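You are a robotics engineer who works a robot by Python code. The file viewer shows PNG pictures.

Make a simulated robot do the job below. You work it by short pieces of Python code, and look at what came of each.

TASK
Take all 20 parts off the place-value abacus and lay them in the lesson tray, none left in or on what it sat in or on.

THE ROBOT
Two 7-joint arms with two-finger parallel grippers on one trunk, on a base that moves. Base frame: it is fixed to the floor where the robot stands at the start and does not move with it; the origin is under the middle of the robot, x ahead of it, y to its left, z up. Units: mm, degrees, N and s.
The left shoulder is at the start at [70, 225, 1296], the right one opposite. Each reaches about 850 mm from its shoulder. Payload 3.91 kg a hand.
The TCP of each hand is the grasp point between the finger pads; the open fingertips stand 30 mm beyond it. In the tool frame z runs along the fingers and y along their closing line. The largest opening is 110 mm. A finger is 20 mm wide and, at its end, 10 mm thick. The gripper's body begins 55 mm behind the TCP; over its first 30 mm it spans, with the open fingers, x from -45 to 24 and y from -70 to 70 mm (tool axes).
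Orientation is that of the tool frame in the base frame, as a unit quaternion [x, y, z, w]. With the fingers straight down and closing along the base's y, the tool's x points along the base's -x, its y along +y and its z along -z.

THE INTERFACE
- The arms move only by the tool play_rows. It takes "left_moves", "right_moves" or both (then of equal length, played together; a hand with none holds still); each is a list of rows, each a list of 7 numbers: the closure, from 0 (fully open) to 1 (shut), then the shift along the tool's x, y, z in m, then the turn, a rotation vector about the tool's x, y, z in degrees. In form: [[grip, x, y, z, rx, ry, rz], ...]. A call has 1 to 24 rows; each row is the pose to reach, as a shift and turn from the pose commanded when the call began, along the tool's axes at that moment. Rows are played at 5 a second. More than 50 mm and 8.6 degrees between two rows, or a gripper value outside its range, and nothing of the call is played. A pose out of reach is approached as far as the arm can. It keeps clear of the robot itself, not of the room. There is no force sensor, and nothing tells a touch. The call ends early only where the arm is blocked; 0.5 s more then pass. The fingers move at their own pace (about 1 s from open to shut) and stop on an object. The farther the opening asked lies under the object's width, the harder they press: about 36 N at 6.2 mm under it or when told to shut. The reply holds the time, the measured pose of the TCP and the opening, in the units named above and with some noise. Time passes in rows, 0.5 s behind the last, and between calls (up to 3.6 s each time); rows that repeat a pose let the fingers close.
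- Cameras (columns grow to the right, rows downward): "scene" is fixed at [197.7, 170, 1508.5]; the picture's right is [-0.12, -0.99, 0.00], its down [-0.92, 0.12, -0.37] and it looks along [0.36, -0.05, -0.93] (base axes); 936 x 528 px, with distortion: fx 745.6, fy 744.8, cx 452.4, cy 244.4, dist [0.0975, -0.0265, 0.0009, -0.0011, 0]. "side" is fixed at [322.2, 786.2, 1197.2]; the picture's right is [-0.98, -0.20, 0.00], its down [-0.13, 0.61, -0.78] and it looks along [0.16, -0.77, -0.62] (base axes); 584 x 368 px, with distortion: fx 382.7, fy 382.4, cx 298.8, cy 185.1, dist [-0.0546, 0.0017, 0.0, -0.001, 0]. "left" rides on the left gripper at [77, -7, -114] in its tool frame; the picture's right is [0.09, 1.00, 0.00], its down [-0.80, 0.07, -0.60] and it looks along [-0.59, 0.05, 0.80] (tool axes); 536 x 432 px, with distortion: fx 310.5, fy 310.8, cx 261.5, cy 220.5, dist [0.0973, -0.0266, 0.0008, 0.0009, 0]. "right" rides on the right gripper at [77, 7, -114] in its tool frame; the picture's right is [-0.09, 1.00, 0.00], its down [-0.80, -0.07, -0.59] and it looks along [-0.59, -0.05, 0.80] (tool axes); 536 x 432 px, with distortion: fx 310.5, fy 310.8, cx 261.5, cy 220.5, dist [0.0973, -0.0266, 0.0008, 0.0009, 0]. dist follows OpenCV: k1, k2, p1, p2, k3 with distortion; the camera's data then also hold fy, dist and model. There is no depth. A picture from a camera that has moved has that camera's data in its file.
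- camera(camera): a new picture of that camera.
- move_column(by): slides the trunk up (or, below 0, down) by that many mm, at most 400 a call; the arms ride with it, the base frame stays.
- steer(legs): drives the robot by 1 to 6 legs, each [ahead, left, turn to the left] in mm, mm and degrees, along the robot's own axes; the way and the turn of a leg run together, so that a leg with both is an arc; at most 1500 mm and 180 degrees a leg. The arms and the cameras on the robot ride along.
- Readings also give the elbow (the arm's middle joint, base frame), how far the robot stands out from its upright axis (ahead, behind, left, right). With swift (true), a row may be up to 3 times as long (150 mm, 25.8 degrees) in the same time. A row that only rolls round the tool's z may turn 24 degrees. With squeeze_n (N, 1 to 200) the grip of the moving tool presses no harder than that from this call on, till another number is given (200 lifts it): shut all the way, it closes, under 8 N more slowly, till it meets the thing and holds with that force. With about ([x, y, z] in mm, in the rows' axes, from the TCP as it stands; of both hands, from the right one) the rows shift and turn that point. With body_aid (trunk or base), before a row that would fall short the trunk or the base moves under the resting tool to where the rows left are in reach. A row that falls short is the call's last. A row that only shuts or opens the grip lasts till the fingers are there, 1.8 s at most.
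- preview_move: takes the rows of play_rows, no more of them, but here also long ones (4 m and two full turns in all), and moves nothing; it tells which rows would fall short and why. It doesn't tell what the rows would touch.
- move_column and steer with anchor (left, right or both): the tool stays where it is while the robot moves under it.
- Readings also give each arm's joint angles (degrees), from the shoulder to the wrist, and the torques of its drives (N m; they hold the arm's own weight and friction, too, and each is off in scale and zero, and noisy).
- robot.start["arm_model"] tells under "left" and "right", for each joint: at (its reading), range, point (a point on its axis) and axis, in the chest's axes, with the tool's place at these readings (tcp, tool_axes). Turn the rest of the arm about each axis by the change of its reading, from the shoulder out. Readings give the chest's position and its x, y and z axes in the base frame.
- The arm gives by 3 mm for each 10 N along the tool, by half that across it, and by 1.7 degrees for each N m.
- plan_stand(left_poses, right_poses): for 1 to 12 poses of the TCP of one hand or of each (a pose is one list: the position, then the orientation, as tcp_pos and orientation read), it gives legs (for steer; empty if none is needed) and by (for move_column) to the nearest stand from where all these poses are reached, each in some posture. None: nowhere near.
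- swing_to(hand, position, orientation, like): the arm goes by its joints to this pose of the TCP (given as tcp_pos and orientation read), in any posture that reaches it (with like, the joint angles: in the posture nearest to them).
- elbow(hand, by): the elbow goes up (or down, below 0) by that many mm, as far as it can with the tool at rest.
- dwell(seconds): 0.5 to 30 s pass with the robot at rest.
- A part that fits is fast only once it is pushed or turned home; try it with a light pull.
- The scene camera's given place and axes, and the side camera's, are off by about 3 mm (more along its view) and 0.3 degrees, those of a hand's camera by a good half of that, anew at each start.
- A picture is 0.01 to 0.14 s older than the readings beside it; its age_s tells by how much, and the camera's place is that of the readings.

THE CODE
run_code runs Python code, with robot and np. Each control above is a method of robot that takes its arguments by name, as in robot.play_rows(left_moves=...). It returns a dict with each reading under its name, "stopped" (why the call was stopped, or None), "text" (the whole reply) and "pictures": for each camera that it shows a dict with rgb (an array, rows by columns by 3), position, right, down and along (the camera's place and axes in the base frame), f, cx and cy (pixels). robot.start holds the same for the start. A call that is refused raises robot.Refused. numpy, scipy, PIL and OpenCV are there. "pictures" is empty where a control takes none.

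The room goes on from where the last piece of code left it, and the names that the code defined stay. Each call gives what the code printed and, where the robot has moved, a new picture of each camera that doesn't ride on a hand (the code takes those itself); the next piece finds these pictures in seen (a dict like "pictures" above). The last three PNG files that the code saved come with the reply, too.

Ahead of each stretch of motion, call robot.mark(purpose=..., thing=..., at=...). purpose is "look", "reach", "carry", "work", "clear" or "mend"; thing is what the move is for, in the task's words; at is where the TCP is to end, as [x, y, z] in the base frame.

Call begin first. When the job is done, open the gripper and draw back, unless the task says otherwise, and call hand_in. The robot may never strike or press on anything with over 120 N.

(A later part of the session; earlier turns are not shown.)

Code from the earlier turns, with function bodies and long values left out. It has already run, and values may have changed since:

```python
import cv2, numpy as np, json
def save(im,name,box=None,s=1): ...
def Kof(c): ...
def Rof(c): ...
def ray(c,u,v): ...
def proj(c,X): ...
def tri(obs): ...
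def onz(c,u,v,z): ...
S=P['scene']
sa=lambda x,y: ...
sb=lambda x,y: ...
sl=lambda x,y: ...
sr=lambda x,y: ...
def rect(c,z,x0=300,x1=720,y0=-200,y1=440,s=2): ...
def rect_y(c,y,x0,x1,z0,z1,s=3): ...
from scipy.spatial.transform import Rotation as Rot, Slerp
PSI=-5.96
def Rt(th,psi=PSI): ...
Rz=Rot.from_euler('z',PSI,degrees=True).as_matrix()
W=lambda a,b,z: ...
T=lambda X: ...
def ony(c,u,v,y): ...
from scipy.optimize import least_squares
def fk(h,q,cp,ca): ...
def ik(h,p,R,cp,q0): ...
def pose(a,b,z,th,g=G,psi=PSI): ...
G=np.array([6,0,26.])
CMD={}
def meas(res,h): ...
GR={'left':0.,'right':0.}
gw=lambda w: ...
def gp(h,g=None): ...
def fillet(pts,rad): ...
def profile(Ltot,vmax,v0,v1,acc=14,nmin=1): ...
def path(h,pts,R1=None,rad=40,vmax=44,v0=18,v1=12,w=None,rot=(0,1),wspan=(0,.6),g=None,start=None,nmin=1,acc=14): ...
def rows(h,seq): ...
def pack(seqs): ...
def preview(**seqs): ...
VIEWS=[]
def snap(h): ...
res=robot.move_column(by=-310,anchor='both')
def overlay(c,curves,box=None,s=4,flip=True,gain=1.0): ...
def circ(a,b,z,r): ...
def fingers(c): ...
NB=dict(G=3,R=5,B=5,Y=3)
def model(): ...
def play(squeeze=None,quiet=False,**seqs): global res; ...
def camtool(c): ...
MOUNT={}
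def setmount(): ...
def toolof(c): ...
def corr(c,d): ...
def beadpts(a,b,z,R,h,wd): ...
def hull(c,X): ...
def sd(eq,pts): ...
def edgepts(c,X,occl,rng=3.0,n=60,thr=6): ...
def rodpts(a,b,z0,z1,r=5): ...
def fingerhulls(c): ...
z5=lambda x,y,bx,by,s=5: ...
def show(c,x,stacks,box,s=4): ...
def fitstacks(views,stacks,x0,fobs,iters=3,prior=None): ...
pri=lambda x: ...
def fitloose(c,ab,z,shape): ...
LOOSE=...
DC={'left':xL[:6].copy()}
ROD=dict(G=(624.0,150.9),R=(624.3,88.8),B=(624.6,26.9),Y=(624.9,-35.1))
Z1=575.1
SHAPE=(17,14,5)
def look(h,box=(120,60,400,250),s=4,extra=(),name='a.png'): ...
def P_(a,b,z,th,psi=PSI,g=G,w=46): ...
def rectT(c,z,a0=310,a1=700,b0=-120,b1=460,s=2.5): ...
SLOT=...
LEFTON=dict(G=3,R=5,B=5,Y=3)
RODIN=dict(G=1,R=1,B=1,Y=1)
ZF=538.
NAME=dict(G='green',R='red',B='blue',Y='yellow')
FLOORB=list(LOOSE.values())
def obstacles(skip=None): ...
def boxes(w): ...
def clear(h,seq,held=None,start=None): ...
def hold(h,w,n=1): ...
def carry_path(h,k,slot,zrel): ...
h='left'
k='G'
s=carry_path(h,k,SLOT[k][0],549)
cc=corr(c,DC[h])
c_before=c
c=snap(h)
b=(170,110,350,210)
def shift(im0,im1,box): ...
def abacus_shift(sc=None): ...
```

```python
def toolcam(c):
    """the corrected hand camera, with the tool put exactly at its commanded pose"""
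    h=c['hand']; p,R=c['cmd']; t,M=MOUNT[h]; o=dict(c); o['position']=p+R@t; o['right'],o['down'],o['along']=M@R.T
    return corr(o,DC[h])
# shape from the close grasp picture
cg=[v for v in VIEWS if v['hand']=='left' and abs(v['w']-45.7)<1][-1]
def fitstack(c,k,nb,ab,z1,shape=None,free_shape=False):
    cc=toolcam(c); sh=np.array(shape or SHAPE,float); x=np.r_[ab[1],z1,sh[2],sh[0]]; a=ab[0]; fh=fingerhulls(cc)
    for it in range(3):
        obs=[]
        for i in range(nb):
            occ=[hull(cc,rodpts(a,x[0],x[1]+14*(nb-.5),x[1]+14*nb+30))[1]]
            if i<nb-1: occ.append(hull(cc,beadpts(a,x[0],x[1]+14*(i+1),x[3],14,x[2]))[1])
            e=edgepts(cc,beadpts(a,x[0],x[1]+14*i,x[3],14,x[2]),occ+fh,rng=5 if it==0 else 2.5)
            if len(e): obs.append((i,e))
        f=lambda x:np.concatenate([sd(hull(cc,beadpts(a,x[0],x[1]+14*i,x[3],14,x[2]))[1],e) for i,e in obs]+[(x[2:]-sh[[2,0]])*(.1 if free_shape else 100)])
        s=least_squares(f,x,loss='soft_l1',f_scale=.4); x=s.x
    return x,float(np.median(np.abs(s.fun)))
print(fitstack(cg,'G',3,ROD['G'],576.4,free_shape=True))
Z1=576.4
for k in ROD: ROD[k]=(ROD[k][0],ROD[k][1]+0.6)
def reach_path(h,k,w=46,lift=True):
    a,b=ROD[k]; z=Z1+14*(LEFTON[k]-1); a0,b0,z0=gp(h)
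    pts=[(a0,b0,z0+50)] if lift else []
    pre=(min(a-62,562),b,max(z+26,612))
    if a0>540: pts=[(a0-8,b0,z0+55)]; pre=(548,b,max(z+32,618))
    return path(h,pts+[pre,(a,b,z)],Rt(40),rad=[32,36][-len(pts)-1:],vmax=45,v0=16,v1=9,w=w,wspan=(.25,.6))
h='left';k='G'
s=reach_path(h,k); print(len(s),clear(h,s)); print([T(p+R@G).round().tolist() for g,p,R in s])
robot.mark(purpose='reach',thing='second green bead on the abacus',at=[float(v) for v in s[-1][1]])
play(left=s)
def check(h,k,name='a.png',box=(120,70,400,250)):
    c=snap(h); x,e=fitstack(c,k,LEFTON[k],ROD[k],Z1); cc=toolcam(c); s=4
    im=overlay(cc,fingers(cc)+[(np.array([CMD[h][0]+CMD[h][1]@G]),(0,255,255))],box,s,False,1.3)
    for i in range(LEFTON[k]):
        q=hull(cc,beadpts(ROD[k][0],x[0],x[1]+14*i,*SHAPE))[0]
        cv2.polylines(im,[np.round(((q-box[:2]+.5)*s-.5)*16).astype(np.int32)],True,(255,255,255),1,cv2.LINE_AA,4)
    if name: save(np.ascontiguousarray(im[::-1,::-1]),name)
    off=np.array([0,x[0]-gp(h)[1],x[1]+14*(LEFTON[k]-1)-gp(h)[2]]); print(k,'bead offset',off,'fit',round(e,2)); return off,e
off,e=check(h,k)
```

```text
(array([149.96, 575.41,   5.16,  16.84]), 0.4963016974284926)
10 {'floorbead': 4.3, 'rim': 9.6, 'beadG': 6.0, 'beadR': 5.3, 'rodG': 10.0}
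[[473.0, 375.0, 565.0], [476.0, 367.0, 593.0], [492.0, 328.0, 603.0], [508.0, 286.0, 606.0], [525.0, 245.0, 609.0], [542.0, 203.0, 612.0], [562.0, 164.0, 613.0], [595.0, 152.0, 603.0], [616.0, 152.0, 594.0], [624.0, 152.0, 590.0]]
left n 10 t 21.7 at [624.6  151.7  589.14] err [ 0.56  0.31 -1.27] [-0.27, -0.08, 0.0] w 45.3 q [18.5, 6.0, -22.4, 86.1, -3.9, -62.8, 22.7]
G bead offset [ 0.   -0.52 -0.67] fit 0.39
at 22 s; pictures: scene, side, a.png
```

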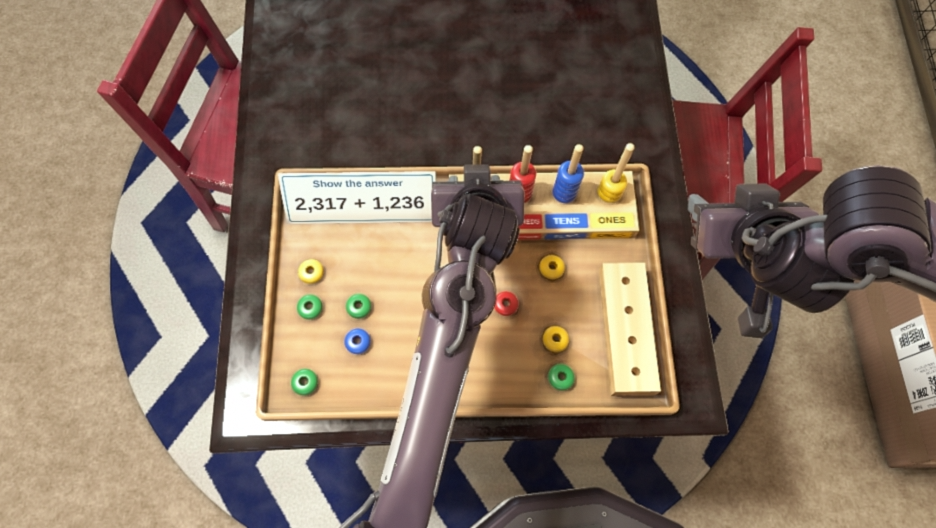

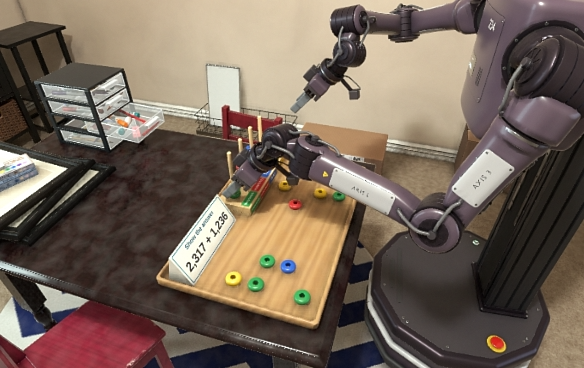

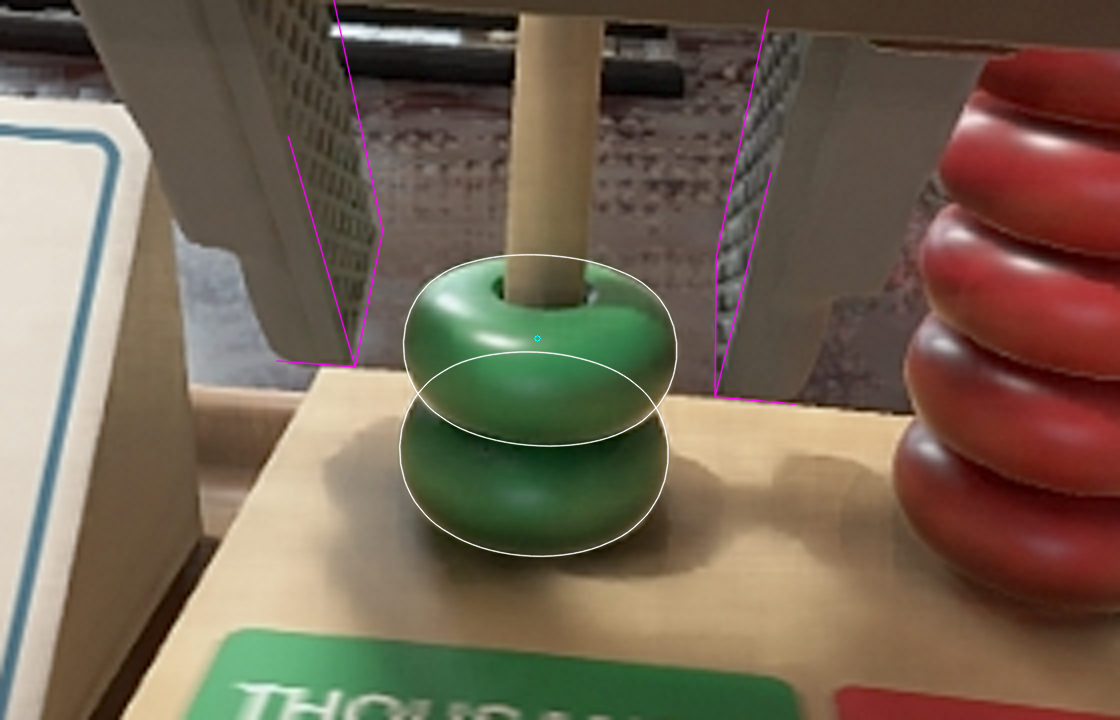

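```python
ZREL={'left':550.8,'right':549}
def take(h,k,off=None,release=True,pic=None):
    slot=SLOT[k][NB[k]-LEFTON[k]]
    if not play(squeeze=12,quiet=True,**{h:hold(h,0)}): return False
    w=res[h+'_gripper_width']; print('grip',w)
    if not 31.5<w<36: print('bad grip'); return False
    LEFTON[k]-=1
    dz=0 if off is None else max(-1.0,min(1.0,-off[2]))
    s=carry_path(h,k,slot,ZREL[h]+dz); cl_=clear(h,s,34); print('clear',cl_)
    t=robot.preview_move(**pack({h:s}))['text']
    if 'every row' not in t or any(v<3 for n,v in cl_.items() if not(n in('base','bead'+k))): print(t); LEFTON[k]+=1; return False
    robot.mark(purpose='carry',thing=NAME[k]+' bead into the lesson tray',at=[float(v) for v in s[-1][1]])
    if not play(**{h:s}): return False
    if not 31.5<res[h+'_gripper_width']<36: print('lost'); return False
    c0=snap(h)
    if release:
        robot.mark(purpose='clear',thing=NAME[k]+' bead in the lesson tray',at=[float(v) for v in CMD[h][0]])
        play(quiet=True,**{h:hold(h,42)}); FLOORB.append(slot); c1=snap(h); b=(170,105,350,205)
        PICS.append(np.hstack([overlay(c0,[],b,3,True,1.3),overlay(c1,[],b,3,True,1.3)]))
    return True
def reach_path(h,k,w=46):
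    a,b=ROD[k]; z=Z1+14*(LEFTON[k]-1); a0,b0,z0=gp(h)
    pts=[(a0,b0,z0+50)]; pre=(552,b,max(z+28,610))
    if a0>500: pts=[(a0-14,b0,z0+58)]; pre=(545,b,max(z+30,614))
    return path(h,pts+[pre,(a,b,z)],Rt(40),rad=[32,36],vmax=45,v0=16,v1=9,w=w,wspan=(.25,.6))
def reach(h,k,name='a.png'):
    s=reach_path(h,k); cl_=clear(h,s); print('clear',cl_)
    t=robot.preview_move(**pack({h:s}))['text']
    if 'every row' not in t or any(v<3 for n,v in cl_.items() if n not in('base','floorbead')): print('NOT PLAYED',t); return None
    robot.mark(purpose='reach',thing='top '+NAME[k]+' bead on the abacus',at=[float(v) for v in s[-1][1]])
    if not play(**{h:s}): return None
    return check(h,k,name)
PICS=[]
ok=take('left','G',off)
save(np.vstack(PICS),'b.png'); sc=abacus_shift()
```

```text
grip 34.3
clear {'beadR': 11.1, 'beadG': 6.7, 'rodG': 9.9, 'rim': 12.5}
left n 15 t 28.1 at [422.88 374.82 552.71] err [-0.09 -0.12  1.26] [-0.17, 0.07, 0.05] w 34.3 q [-11.3, -2.3, 33.8, 109.9, -53.1, -53.7, 17.6]
abacus L (array([-1.59,  0.54], dtype=float32), 0.964) R (array([-1.56, -0.28], dtype=float32), 0.979) card (array([ 0.01, -0.  ], dtype=float32), 0.998) stand (array([-0.01, -0.03], dtype=float32), 0.999)
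at 29 s; pictures: scene, side, b.png
```

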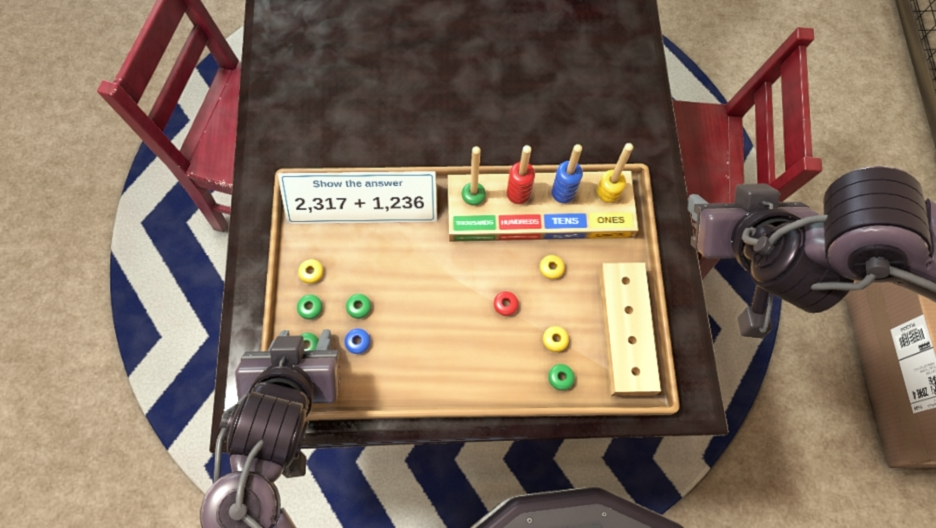

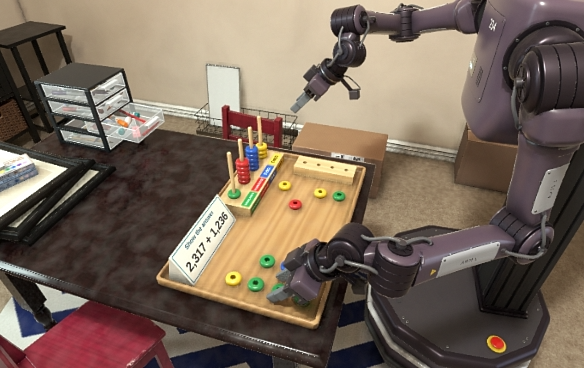

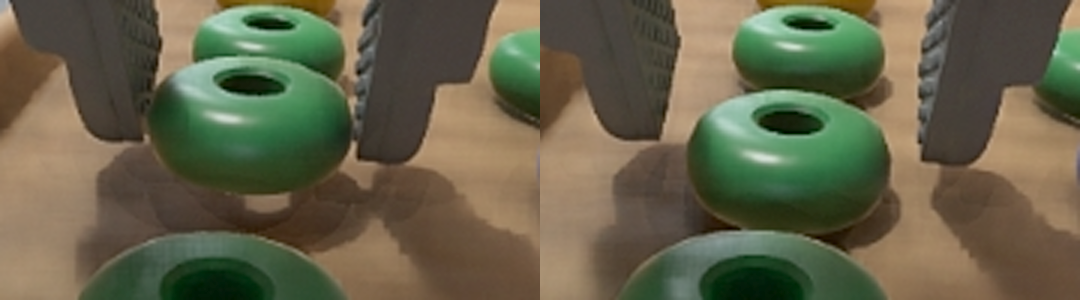

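```python
def carry_path(h,k,slot,zrel):
    a,b=gp(h)[:2]; sa_,sb_=slot
    d=np.array([sa_-a,sb_-b]); mid=np.array([a,b])+d*.35; mid[0]=min(mid[0],a-48); mid[0]=max(mid[0],sa_)
    s1=path(h,[(a,b,720)],Rt(40),vmax=30,v0=12,v1=24,acc=10)
    s2=path(h,[(a,b,742),(*mid,726),(sa_,sb_,612),(sa_,sb_,zrel)],Rt(40),rad=[20,45,45],vmax=45,v0=24,v1=5,acc=12,start=s1[-1])
    return s1+s2
def reach_path(h,k,w=46):
    a,b=ROD[k]; z=Z1+14*(LEFTON[k]-1); a0,b0,z0=gp(h)
    pts=[(a0,b0,z0+50)]; pre=(552,b,max(z+28,610))
    if a0>500: pts=[(a0-14,b0,z0+58)]; pre=(545,b,max(z+30,614))
    return path(h,pts+[pre,(a,b,z)],Rt(40),rad=[32,36],vmax=45,v0=16,v1=5,acc=13,w=w,wspan=(.25,.6))
ROD0=dict(G=(624.0,150.6),R=(624.3,88.6),B=(624.6,26.6),Y=(624.9,-35.4))
def track(sc=None):
    sc=sc or robot.camera(camera='scene')['pictures']['scene']; pts=[]
    for box in((446,208,500,242),(500,210,545,242),(545,210,590,242),(590,208,643,242)):
        r_=shift(S['rgb'],sc['rgb'],box)
        if r_ is None or r_[1]<.93: continue
        u,v=(box[0]+box[2])/2,(box[1]+box[3])/2
        X0=T(onz(S,u,v,570)); pts.append((X0[1],*(T(onz(S,u+r_[0][0],v+r_[0][1],570))-X0)[:2]))
    pts=np.array(pts)
    if len(pts)<2: print('track: hidden',pts); return
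    m,c0=np.polyfit(pts[:,0],pts[:,1],1); db=pts[:,2].mean()-m*42
    for k,(a,b) in ROD0.items(): ROD[k]=(a+m*b+c0,b+db)
    print('track',len(pts),{k:np.round(v,1).tolist() for k,v in ROD.items()})
ZREL['left']=548.3; Z1=576.2
track(sc)
o=reach('left','G')
```

```text
track 4 {'G': [623.2, 153.0], 'R': [623.9, 91.0], 'B': [624.6, 29.0], 'Y': [625.3, -33.0]}
clear {'floorbead': 4.9, 'rim': 10.6, 'base': 3.0, 'beadR': 5.3, 'beadG': 6.0, 'card': 11.5, 'rodG': 9.9}
left n 12 t 32.0 at [623.73 152.73 576.61] err [ 0.54 -0.29  0.43] [-0.06, 0.08, 0.09] w 45.3 q [18.8, 7.9, -24.6, 84.7, -5.0, -60.9, 26.1]
G bead offset [ 0.    0.5  -1.17] fit 0.44
at 32 s; pictures: scene, side, a.png
```

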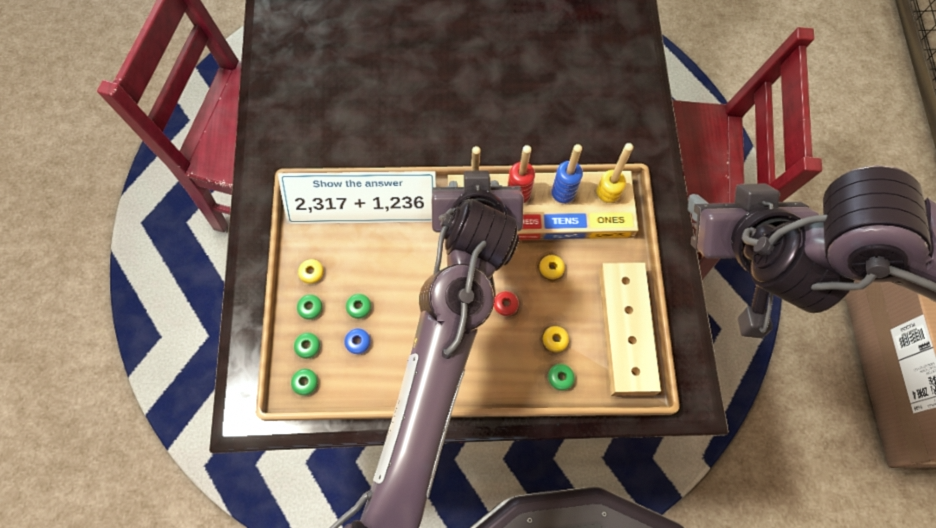

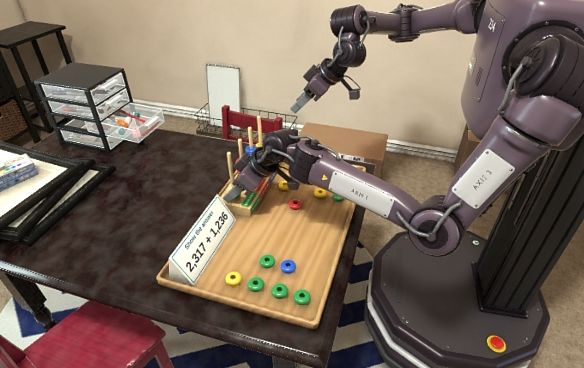

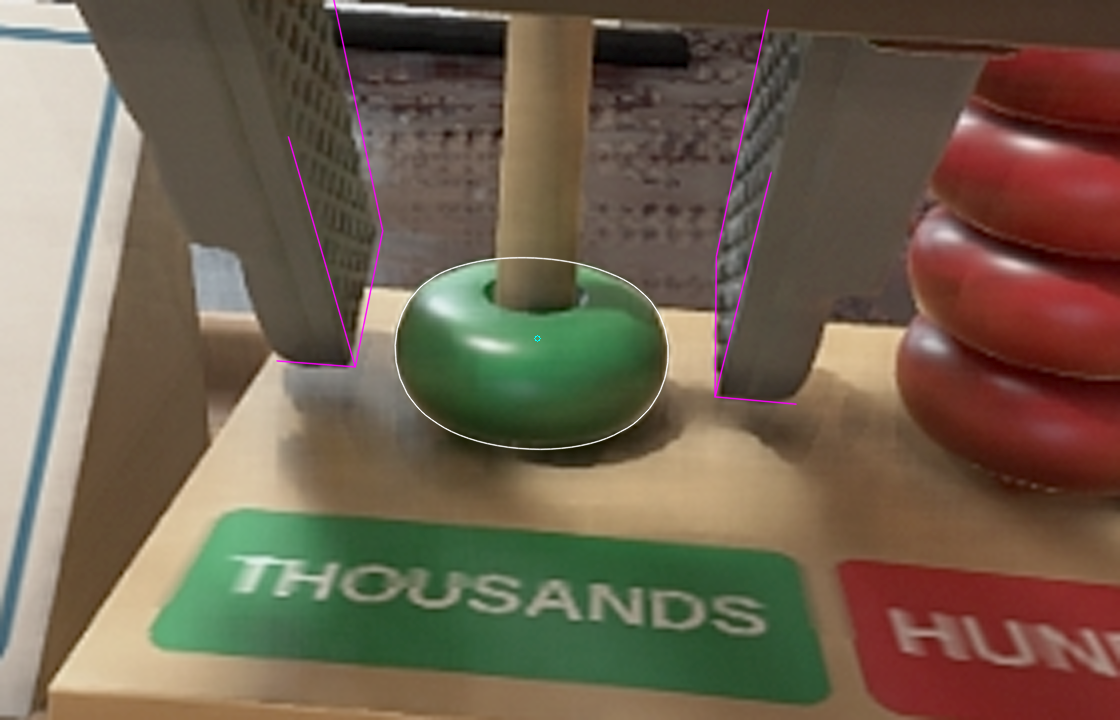

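```python
ok=take('left','G',o[0]*0.5)
save(np.vstack(PICS[-1:]),'b.png'); track()
if ok: o=reach('left','R')
```

```text
grip 34.3
clear {'base': 5.5, 'beadR': 10.7, 'rodG': 9.9, 'floorbead': 14.7}
left n 18 t 38.3 at [374.86 315.76 547.66] err [ 2.79 -0.24 -1.26] [-0.01, -0.17, -0.02] w 34.3 q [-28.4, -2.7, 23.1, 121.9, -39.8, -49.4, 16.3]
track 4 {'G': [622.6, 154.5], 'R': [623.6, 92.5], 'B': [624.6, 30.5], 'Y': [625.6, -31.5]}
clear {'floorbead': 4.2, 'beadR': 6.0, 'beadB': 12.0}
left n 12 t 43.1 at [624.82  90.79 630.64] err [ 1.2  -1.6  -1.57] [-0.23, -0.08, -0.1] w 45.2 q [23.9, 4.7, -31.6, 88.0, -0.1, -69.8, 27.7]
R bead offset [ 0.    0.94 -0.03] fit 0.45
at 43 s; pictures: scene, side, b.png, a.png
```

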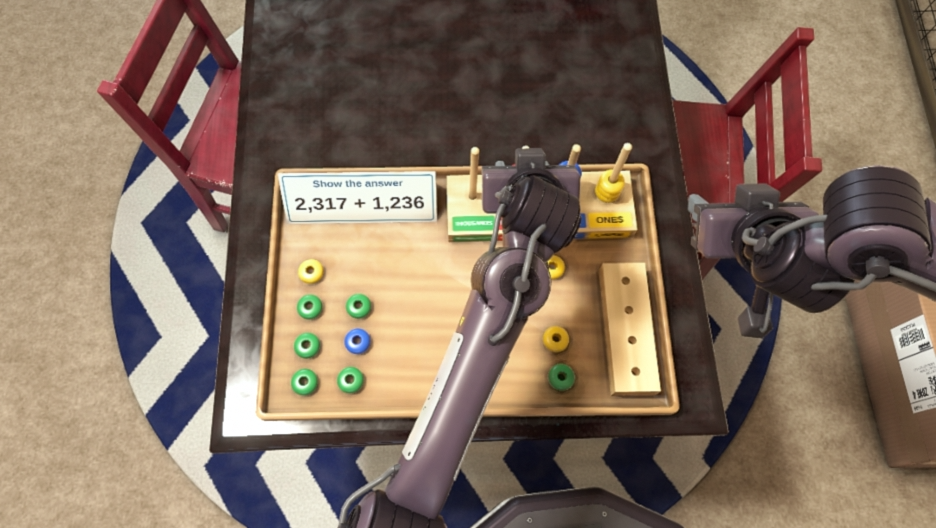

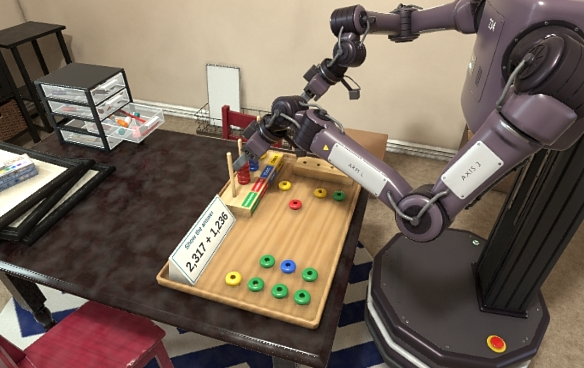

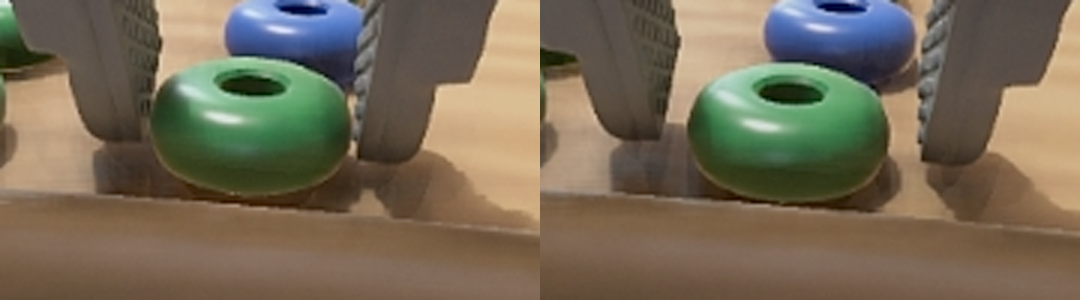

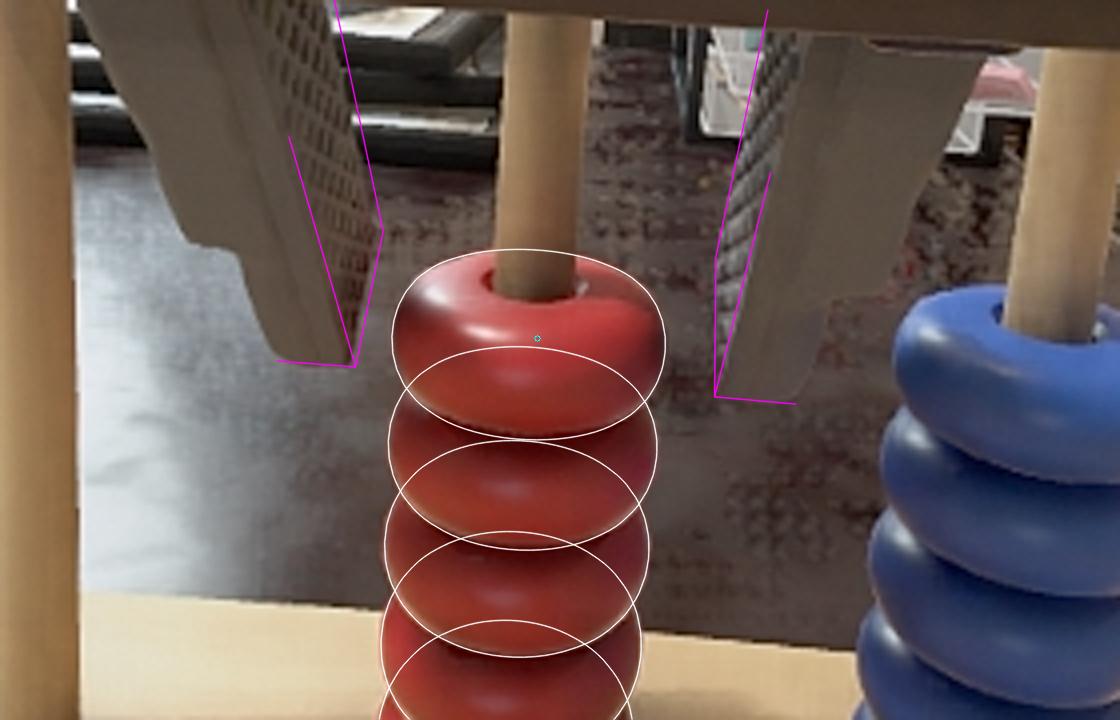

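```python
LEAN={'left':np.array([0.4,-1.4]),'right':np.array([0.,0.])}
SLOT['R']=[(568,378),(568,326),(568,274),(549,223),(522,318)]
def carry_path(h,k,slot,zrel):
    a,b=gp(h)[:2]+LEAN[h]; sa_,sb_=slot
    d=np.array([sa_-a,sb_-b]); mid=np.array([a,b])+d*.35; mid[0]=min(mid[0],a-52); mid[0]=max(mid[0],sa_)
    s1=path(h,[(a,b,720)],Rt(40),vmax=30,v0=12,v1=24,acc=10)
    s2=path(h,[(a,b,742),(*mid,728),(sa_,sb_,612),(sa_,sb_,zrel)],Rt(40),rad=[20,45,45],vmax=45,v0=24,v1=5,acc=12,start=s1[-1])
    return s1+s2
_ob=obstacles
def obstacles():
    X,r_,n=_ob(); m=np.array(n)=='base'; X[m]+=Rz@np.r_[np.array(ROD['G'])-ROD0['G'],0]; return X,r_,n
ok=take('left','R',o[0]*0.5)
save(np.vstack(PICS[-1:]),'b.png'); track()
if ok: o=reach('left','R')
```

```text
grip 34.2
clear {'rodR': 11.0, 'beadR': 6.3, 'rim': 9.2}
left n 16 t 48.1 at [568.43 378.08 548.16] err [ 0.35  0.2  -0.19] [-0.18, -0.18, -0.21] w 34.2 q [12.2, -4.6, 28.2, 85.8, -26.0, -59.2, -9.1]
track 3 {'G': [622.6, 154.6], 'R': [623.6, 92.6], 'B': [624.6, 30.6], 'Y': [625.6, -31.4]}
clear {'floorbead': 4.2, 'rim': 6.5, 'beadB': 6.2, 'beadR': 6.0}
left n 12 t 52.8 at [622.55  92.37 616.54] err [-1.07 -0.11 -1.67] [-0.27, -0.08, 0.0] w 45.4 q [21.3, 1.9, -30.3, 86.8, 8.5, -67.6, 17.6]
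R bead offset [ 0.   -0.98  1.27] fit 0.4
at 53 s; pictures: scene, side, b.png, a.png
```

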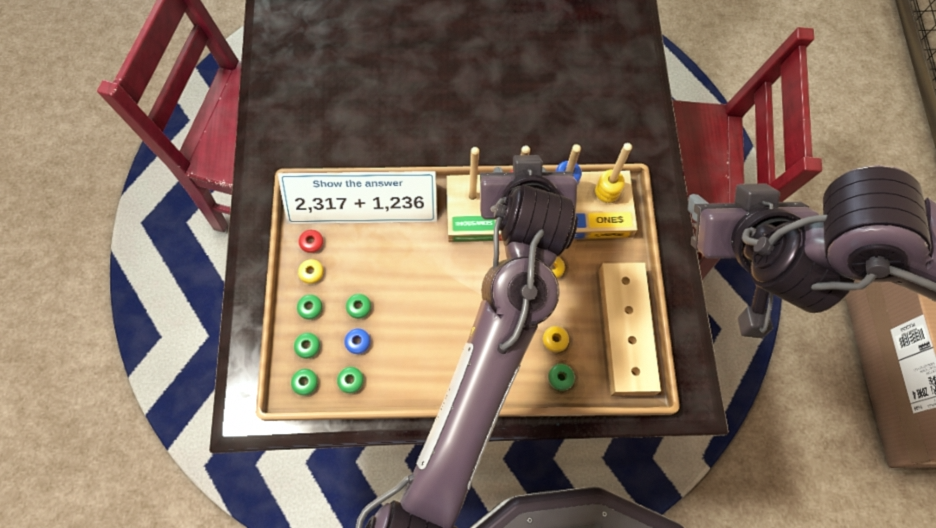

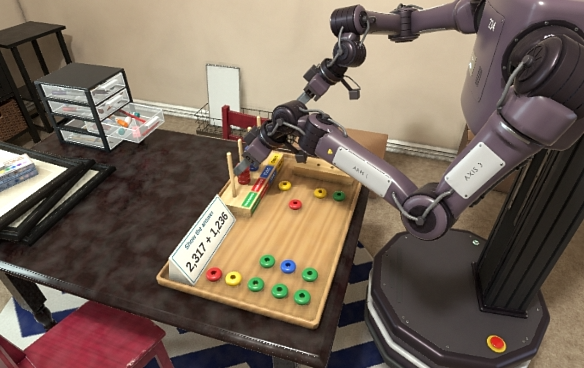

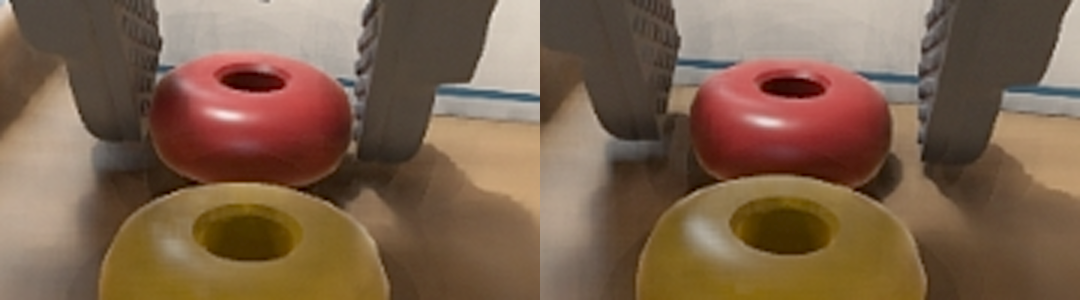

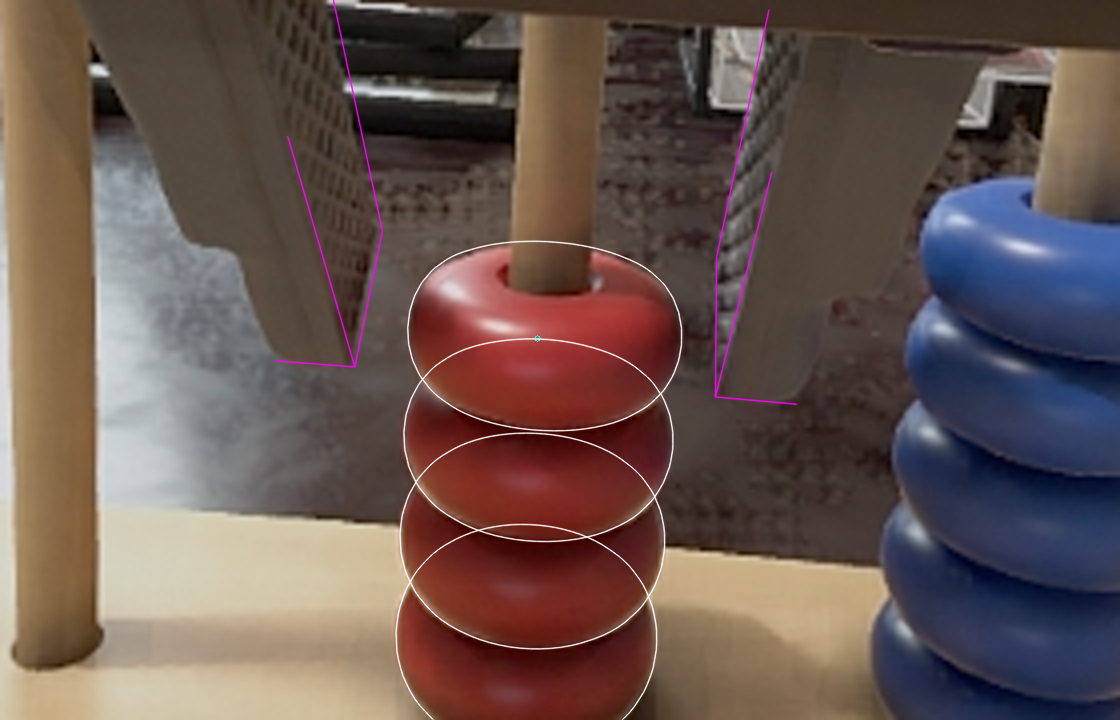

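```python
def good(o): return o is not None and abs(o[0][1])<2.2 and -2.3<o[0][2]<2.6 and o[1]<.9
def cycle(h,k,nxt):
    global o
    if not good(o): print('offset too large',o); return False
    if not take(h,k,o[0]*.5): return False
    track()
    if nxt: 
        o=reach(h,nxt); return o is not None
    return True
n0=len(PICS)
for i in range(2):
    if not cycle('left','R','R'): break
save(np.vstack(PICS[n0:]),'b.png')
```

```text
grip 34.5
clear {'rodR': 10.9, 'beadB': 12.5, 'beadR': 6.0, 'floorbead': 8.0}
left n 16 t 58.6 at [568.2  325.93 545.34] err [ 0.16  0.1  -2.34] [-0.34, -0.08, -0.14] w 34.5 q [8.0, -7.4, 19.8, 90.3, -16.8, -59.1, -10.3]
track 4 {'G': [622.7, 154.8], 'R': [623.7, 92.8], 'B': [624.7, 30.8], 'Y': [625.7, -31.2]}
clear {'floorbead': 4.1, 'beadB': 5.3, 'beadR': 6.0, 'rodR': 11.6}
left n 11 t 62.4 at [622.4   92.8  603.74] err [-1.3   0.07 -0.47] [-0.12, -0.07, -0.07] w 46.4 q [19.8, -0.8, -29.2, 84.9, 14.2, -65.3, 10.3]
R bead offset [ 0.   -0.06  0.63] fit 0.49
grip 34.2
clear {'rodR': 10.9, 'beadB': 10.9, 'beadR': 6.3, 'floorbead': 8.0}
left n 15 t 68.1 at [568.06 273.38 547.64] err [ 0.03 -0.6  -0.36] [0.02, -0.06, -0.13] w 34.2 q [4.5, -8.2, 9.9, 93.4, -6.6, -58.5, -11.3]
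track 4 {'G': [622.7, 154.8], 'R': [623.7, 92.8], 'B': [624.7, 30.8], 'Y': [625.7, -31.2]}
clear {'floorbead': 4.1, 'beadB': 5.3, 'beadR': 6.0, 'rodR': 10.0}
left n 10 t 71.1 at [622.74  93.39 587.34] err [-1.    0.62 -2.87] [0.02, -0.06, -0.13] w 45.5 q [18.2, -4.0, -26.9, 82.7, 18.8, -62.1, 3.1]
R bead offset [ 0.   -0.32  2.09] fit 0.49
at 71 s; pictures: scene, side, a.png, b.png
```

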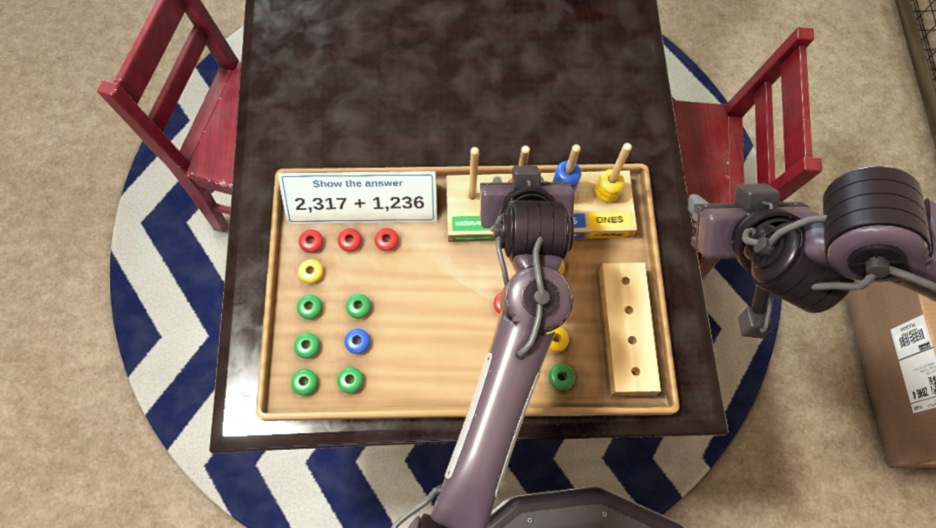

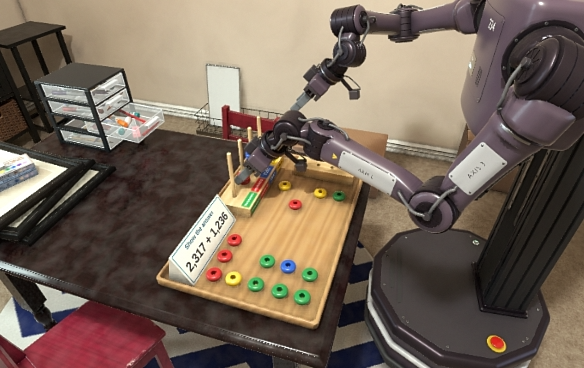

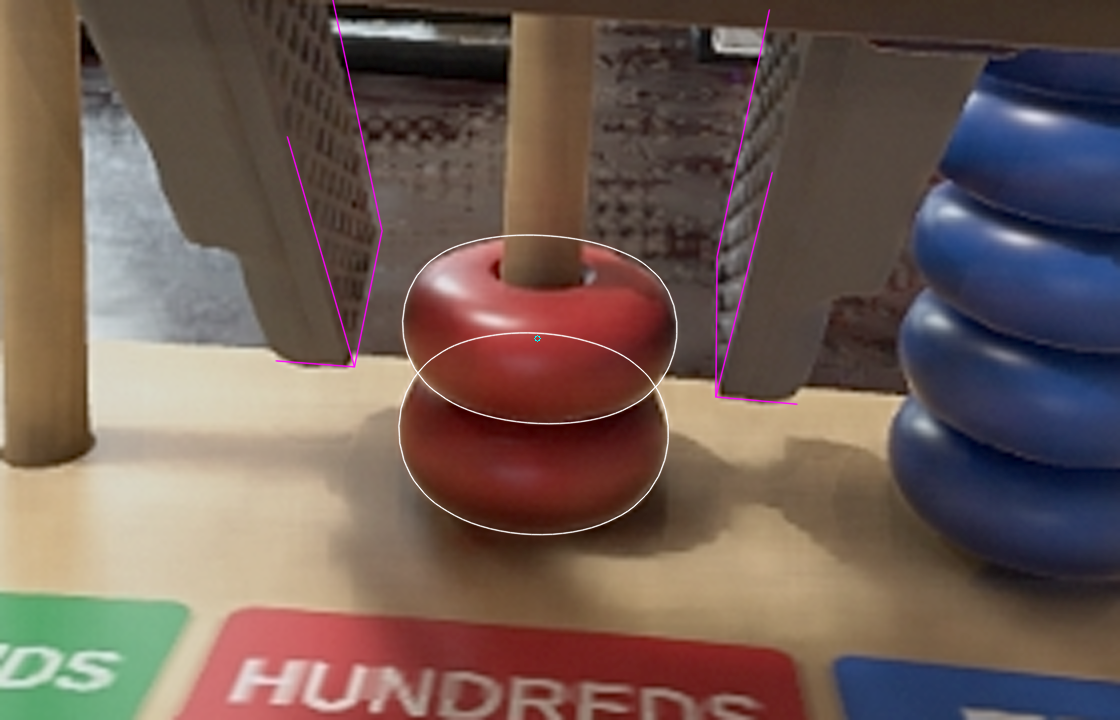

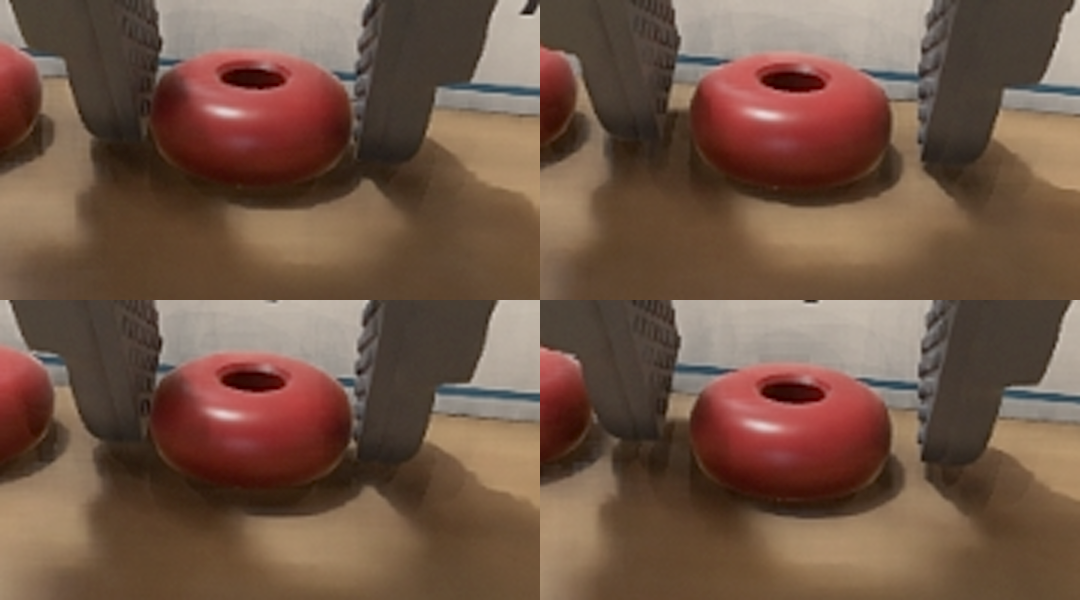

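```python
def cycle(h,k,nxt):
    global o
    if not good(o): print('offset too large',o); return False
    f=o[0]*.5; f[2]=min(f[2],0)
    if not take(h,k,f): return False
    track()
    if nxt: 
        o=reach(h,nxt); return o is not None
    return True
n0=len(PICS); Z1=577.2
cycle('left','R','R')
save(np.vstack(PICS[n0:]),'b.png')
```

```text
grip 34.5
clear {'rodR': 9.9, 'beadB': 10.8, 'beadR': 5.2, 'base': 11.8, 'floorbead': 9.9}
left n 15 t 76.7 at [550.03 222.64 546.84] err [ 0.99 -0.25 -1.47] [-0.23, -0.08, -0.1] w 34.5 q [-1.0, -7.1, -0.6, 98.2, 2.0, -57.9, -9.8]
track 4 {'G': [622.8, 154.8], 'R': [623.7, 92.8], 'B': [624.7, 30.8], 'Y': [625.7, -31.2]}
clear {'floorbead': 4.2, 'base': 3.1, 'beadB': 5.3, 'beadR': 6.0, 'rodR': 9.9}
left n 9 t 79.7 at [623.8   94.25 575.91] err [ 0.1   1.55 -1.27] [-0.09, 0.08, -0.17] w 46.4 q [17.3, -6.0, -24.8, 80.8, 19.8, -59.6, -0.2]
R bead offset [ 0.   -1.02 -0.9 ] fit 0.38
at 80 s; pictures: scene, side, a.png, b.png
```

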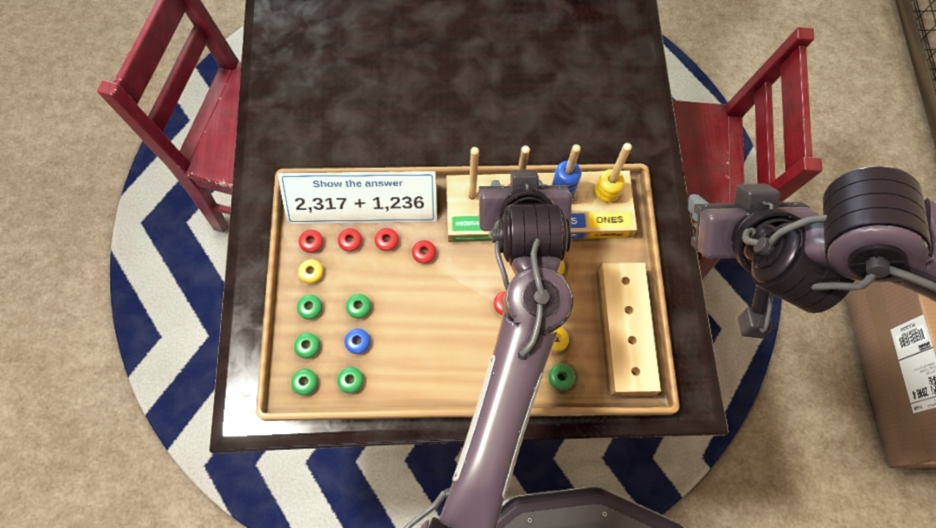

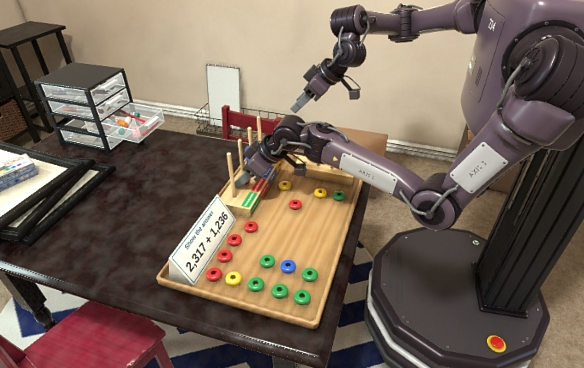

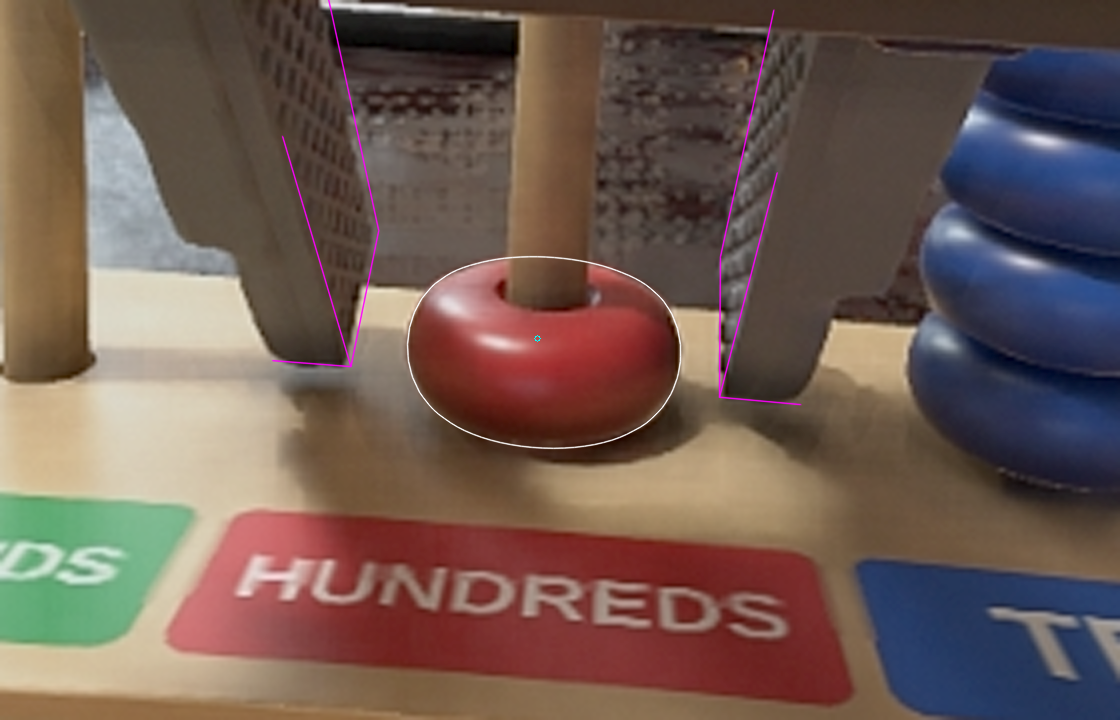

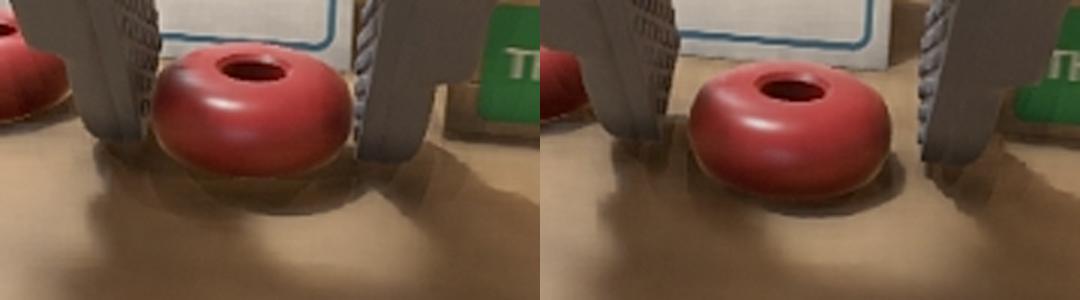

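```python
n0=len(PICS); Z1=576.4
cycle('left','R',None)
save(np.vstack(PICS[n0:]),'b.png')
for k,psi in(('B',PSI),('Y',PSI),('Y',-16)):
    for sl in ((368,162),(473,47),(526,106),(372,106)):
        t=robot.preview_move(**pack({'left':[P_(520,300,620,40),P_(552,ROD[k][1],615,40,psi),P_(*ROD[k],576,40,psi),P_(*ROD[k],742,40,psi),P_(*sl,612,40),P_(*sl,547,40)]}))['text']; print('L',k,psi,sl,t)
```

```text
grip 34.3
clear {'base': 6.0, 'rodR': 9.9, 'beadB': 10.7, 'floorbead': 13.5}
left n 17 t 86.5 at [522.27 318.92 548.39] err [ 0.35  1.   -0.33] [-0.06, 0.19, -0.28] w 34.2 q [-0.9, -5.4, 18.2, 99.7, -24.1, -59.2, -0.8]
track 4 {'G': [621.1, 155.9], 'R': [622.6, 93.9], 'B': [624.1, 31.9], 'Y': [625.6, -30.1]}
L B -5.96 (368, 162) every row is in reach
L B -5.96 (473, 47) every row is in reach
L B -5.96 (526, 106) every row is in reach
L B -5.96 (372, 106) every row is in reach
L Y -5.96 (368, 162) every row is in reach
L Y -5.96 (473, 47) every row is in reach
L Y -5.96 (526, 106) every row is in reach
L Y -5.96 (372, 106) every row is in reach
L Y -16 (368, 162) every row is in reach
L Y -16 (473, 47) every row is in reach
L Y -16 (526, 106) every row is in reach
L Y -16 (372, 106) every row is in reach
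at 87 s; pictures: scene, side, b.png
```

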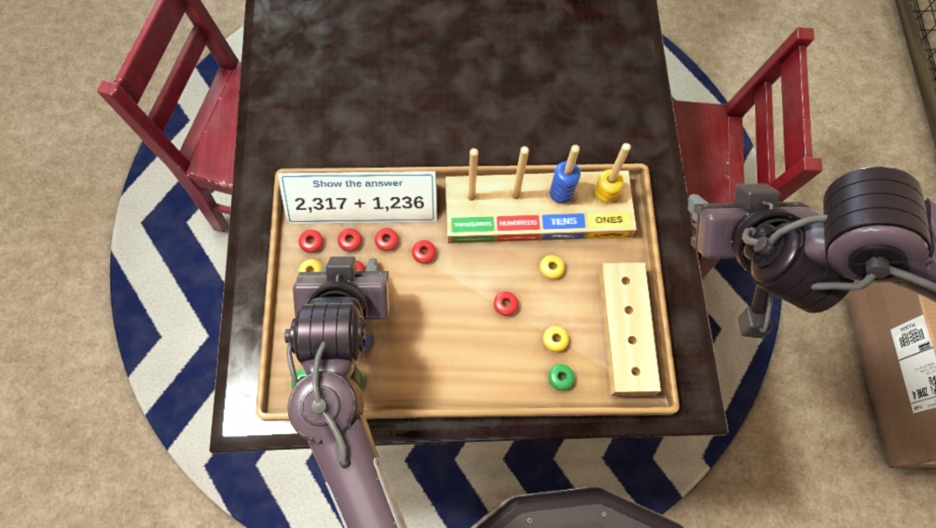

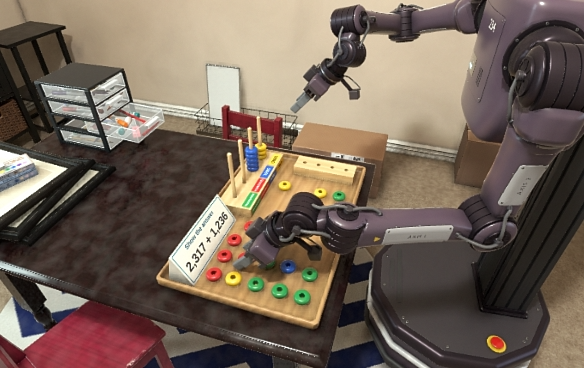

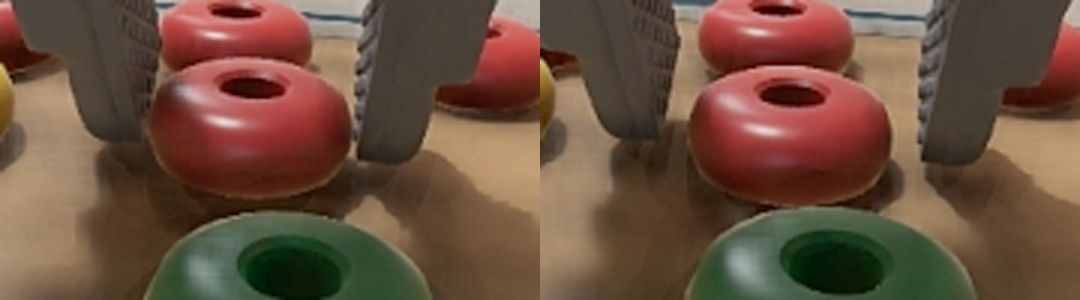

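```python
OFFB=0.
def carry_path(h,k,slot,zrel):
    a,b=gp(h)[:2]+LEAN[h]+[0,OFFB]; sa_,sb_=slot
    d=np.array([sa_-a,sb_-b]); mid=np.array([a,b])+d*.35; mid[0]=min(mid[0],a-52); mid[0]=max(mid[0],sa_)
    s1=path(h,[(a,b,720)],Rt(40),vmax=30,v0=12,v1=24,acc=10)
    s2=path(h,[(a,b,742),(*mid,728),(sa_,sb_,612),(sa_,sb_,zrel)],Rt(40),rad=[20,45,45],vmax=45,v0=24,v1=5,acc=12,start=s1[-1])
    return s1+s2
def cycle(h,k,nxt):
    global o,OFFB
    if not good(o): print('offset too large',o); return False
    f=o[0]*.5; f[2]=min(f[2],0); OFFB=o[0][1]*.8
    if not take(h,k,f): return False
    track()
    if nxt: 
        o=reach(h,nxt); return o is not None
    return True
LEAN['left']=np.array([0.8,-1.4])
sL=reach_path('left','B'); print(clear('left',sL))
sR=path('right',[(540,-205,700)],Rt(40),nmin=6)
t=preview(left=sL,right=sR)
if 'every row' in t:
    robot.mark(purpose='reach',thing='top blue bead on the abacus',at=[float(v) for v in sL[-1][1]])
    if play(left=sL,right=sR): o=check('left','B')
```

```text
{'floorbead': 4.2, 'beadB': 6.0}
every row is in reach
left n 13 t 91.0 at [623.07  31.48 632.34] err [-1.02 -0.42 -0.07] [0.06, -0.06, -0.24] w 46.4 q [28.0, 0.4, -40.8, 83.0, 10.8, -70.8, 25.7]
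right n 6 t 91.0 at [ 539.61 -203.34  698.28] err [-0.31  1.58 -1.67] [0.23, 0.2, -0.05] w 46.1 q [58.5, 62.8, -62.8, 120.9, -71.2, -45.7, 138.5]
B bead offset [ 0.    0.5  -1.32] fit 0.4
at 91 s; pictures: scene, side, a.png
```

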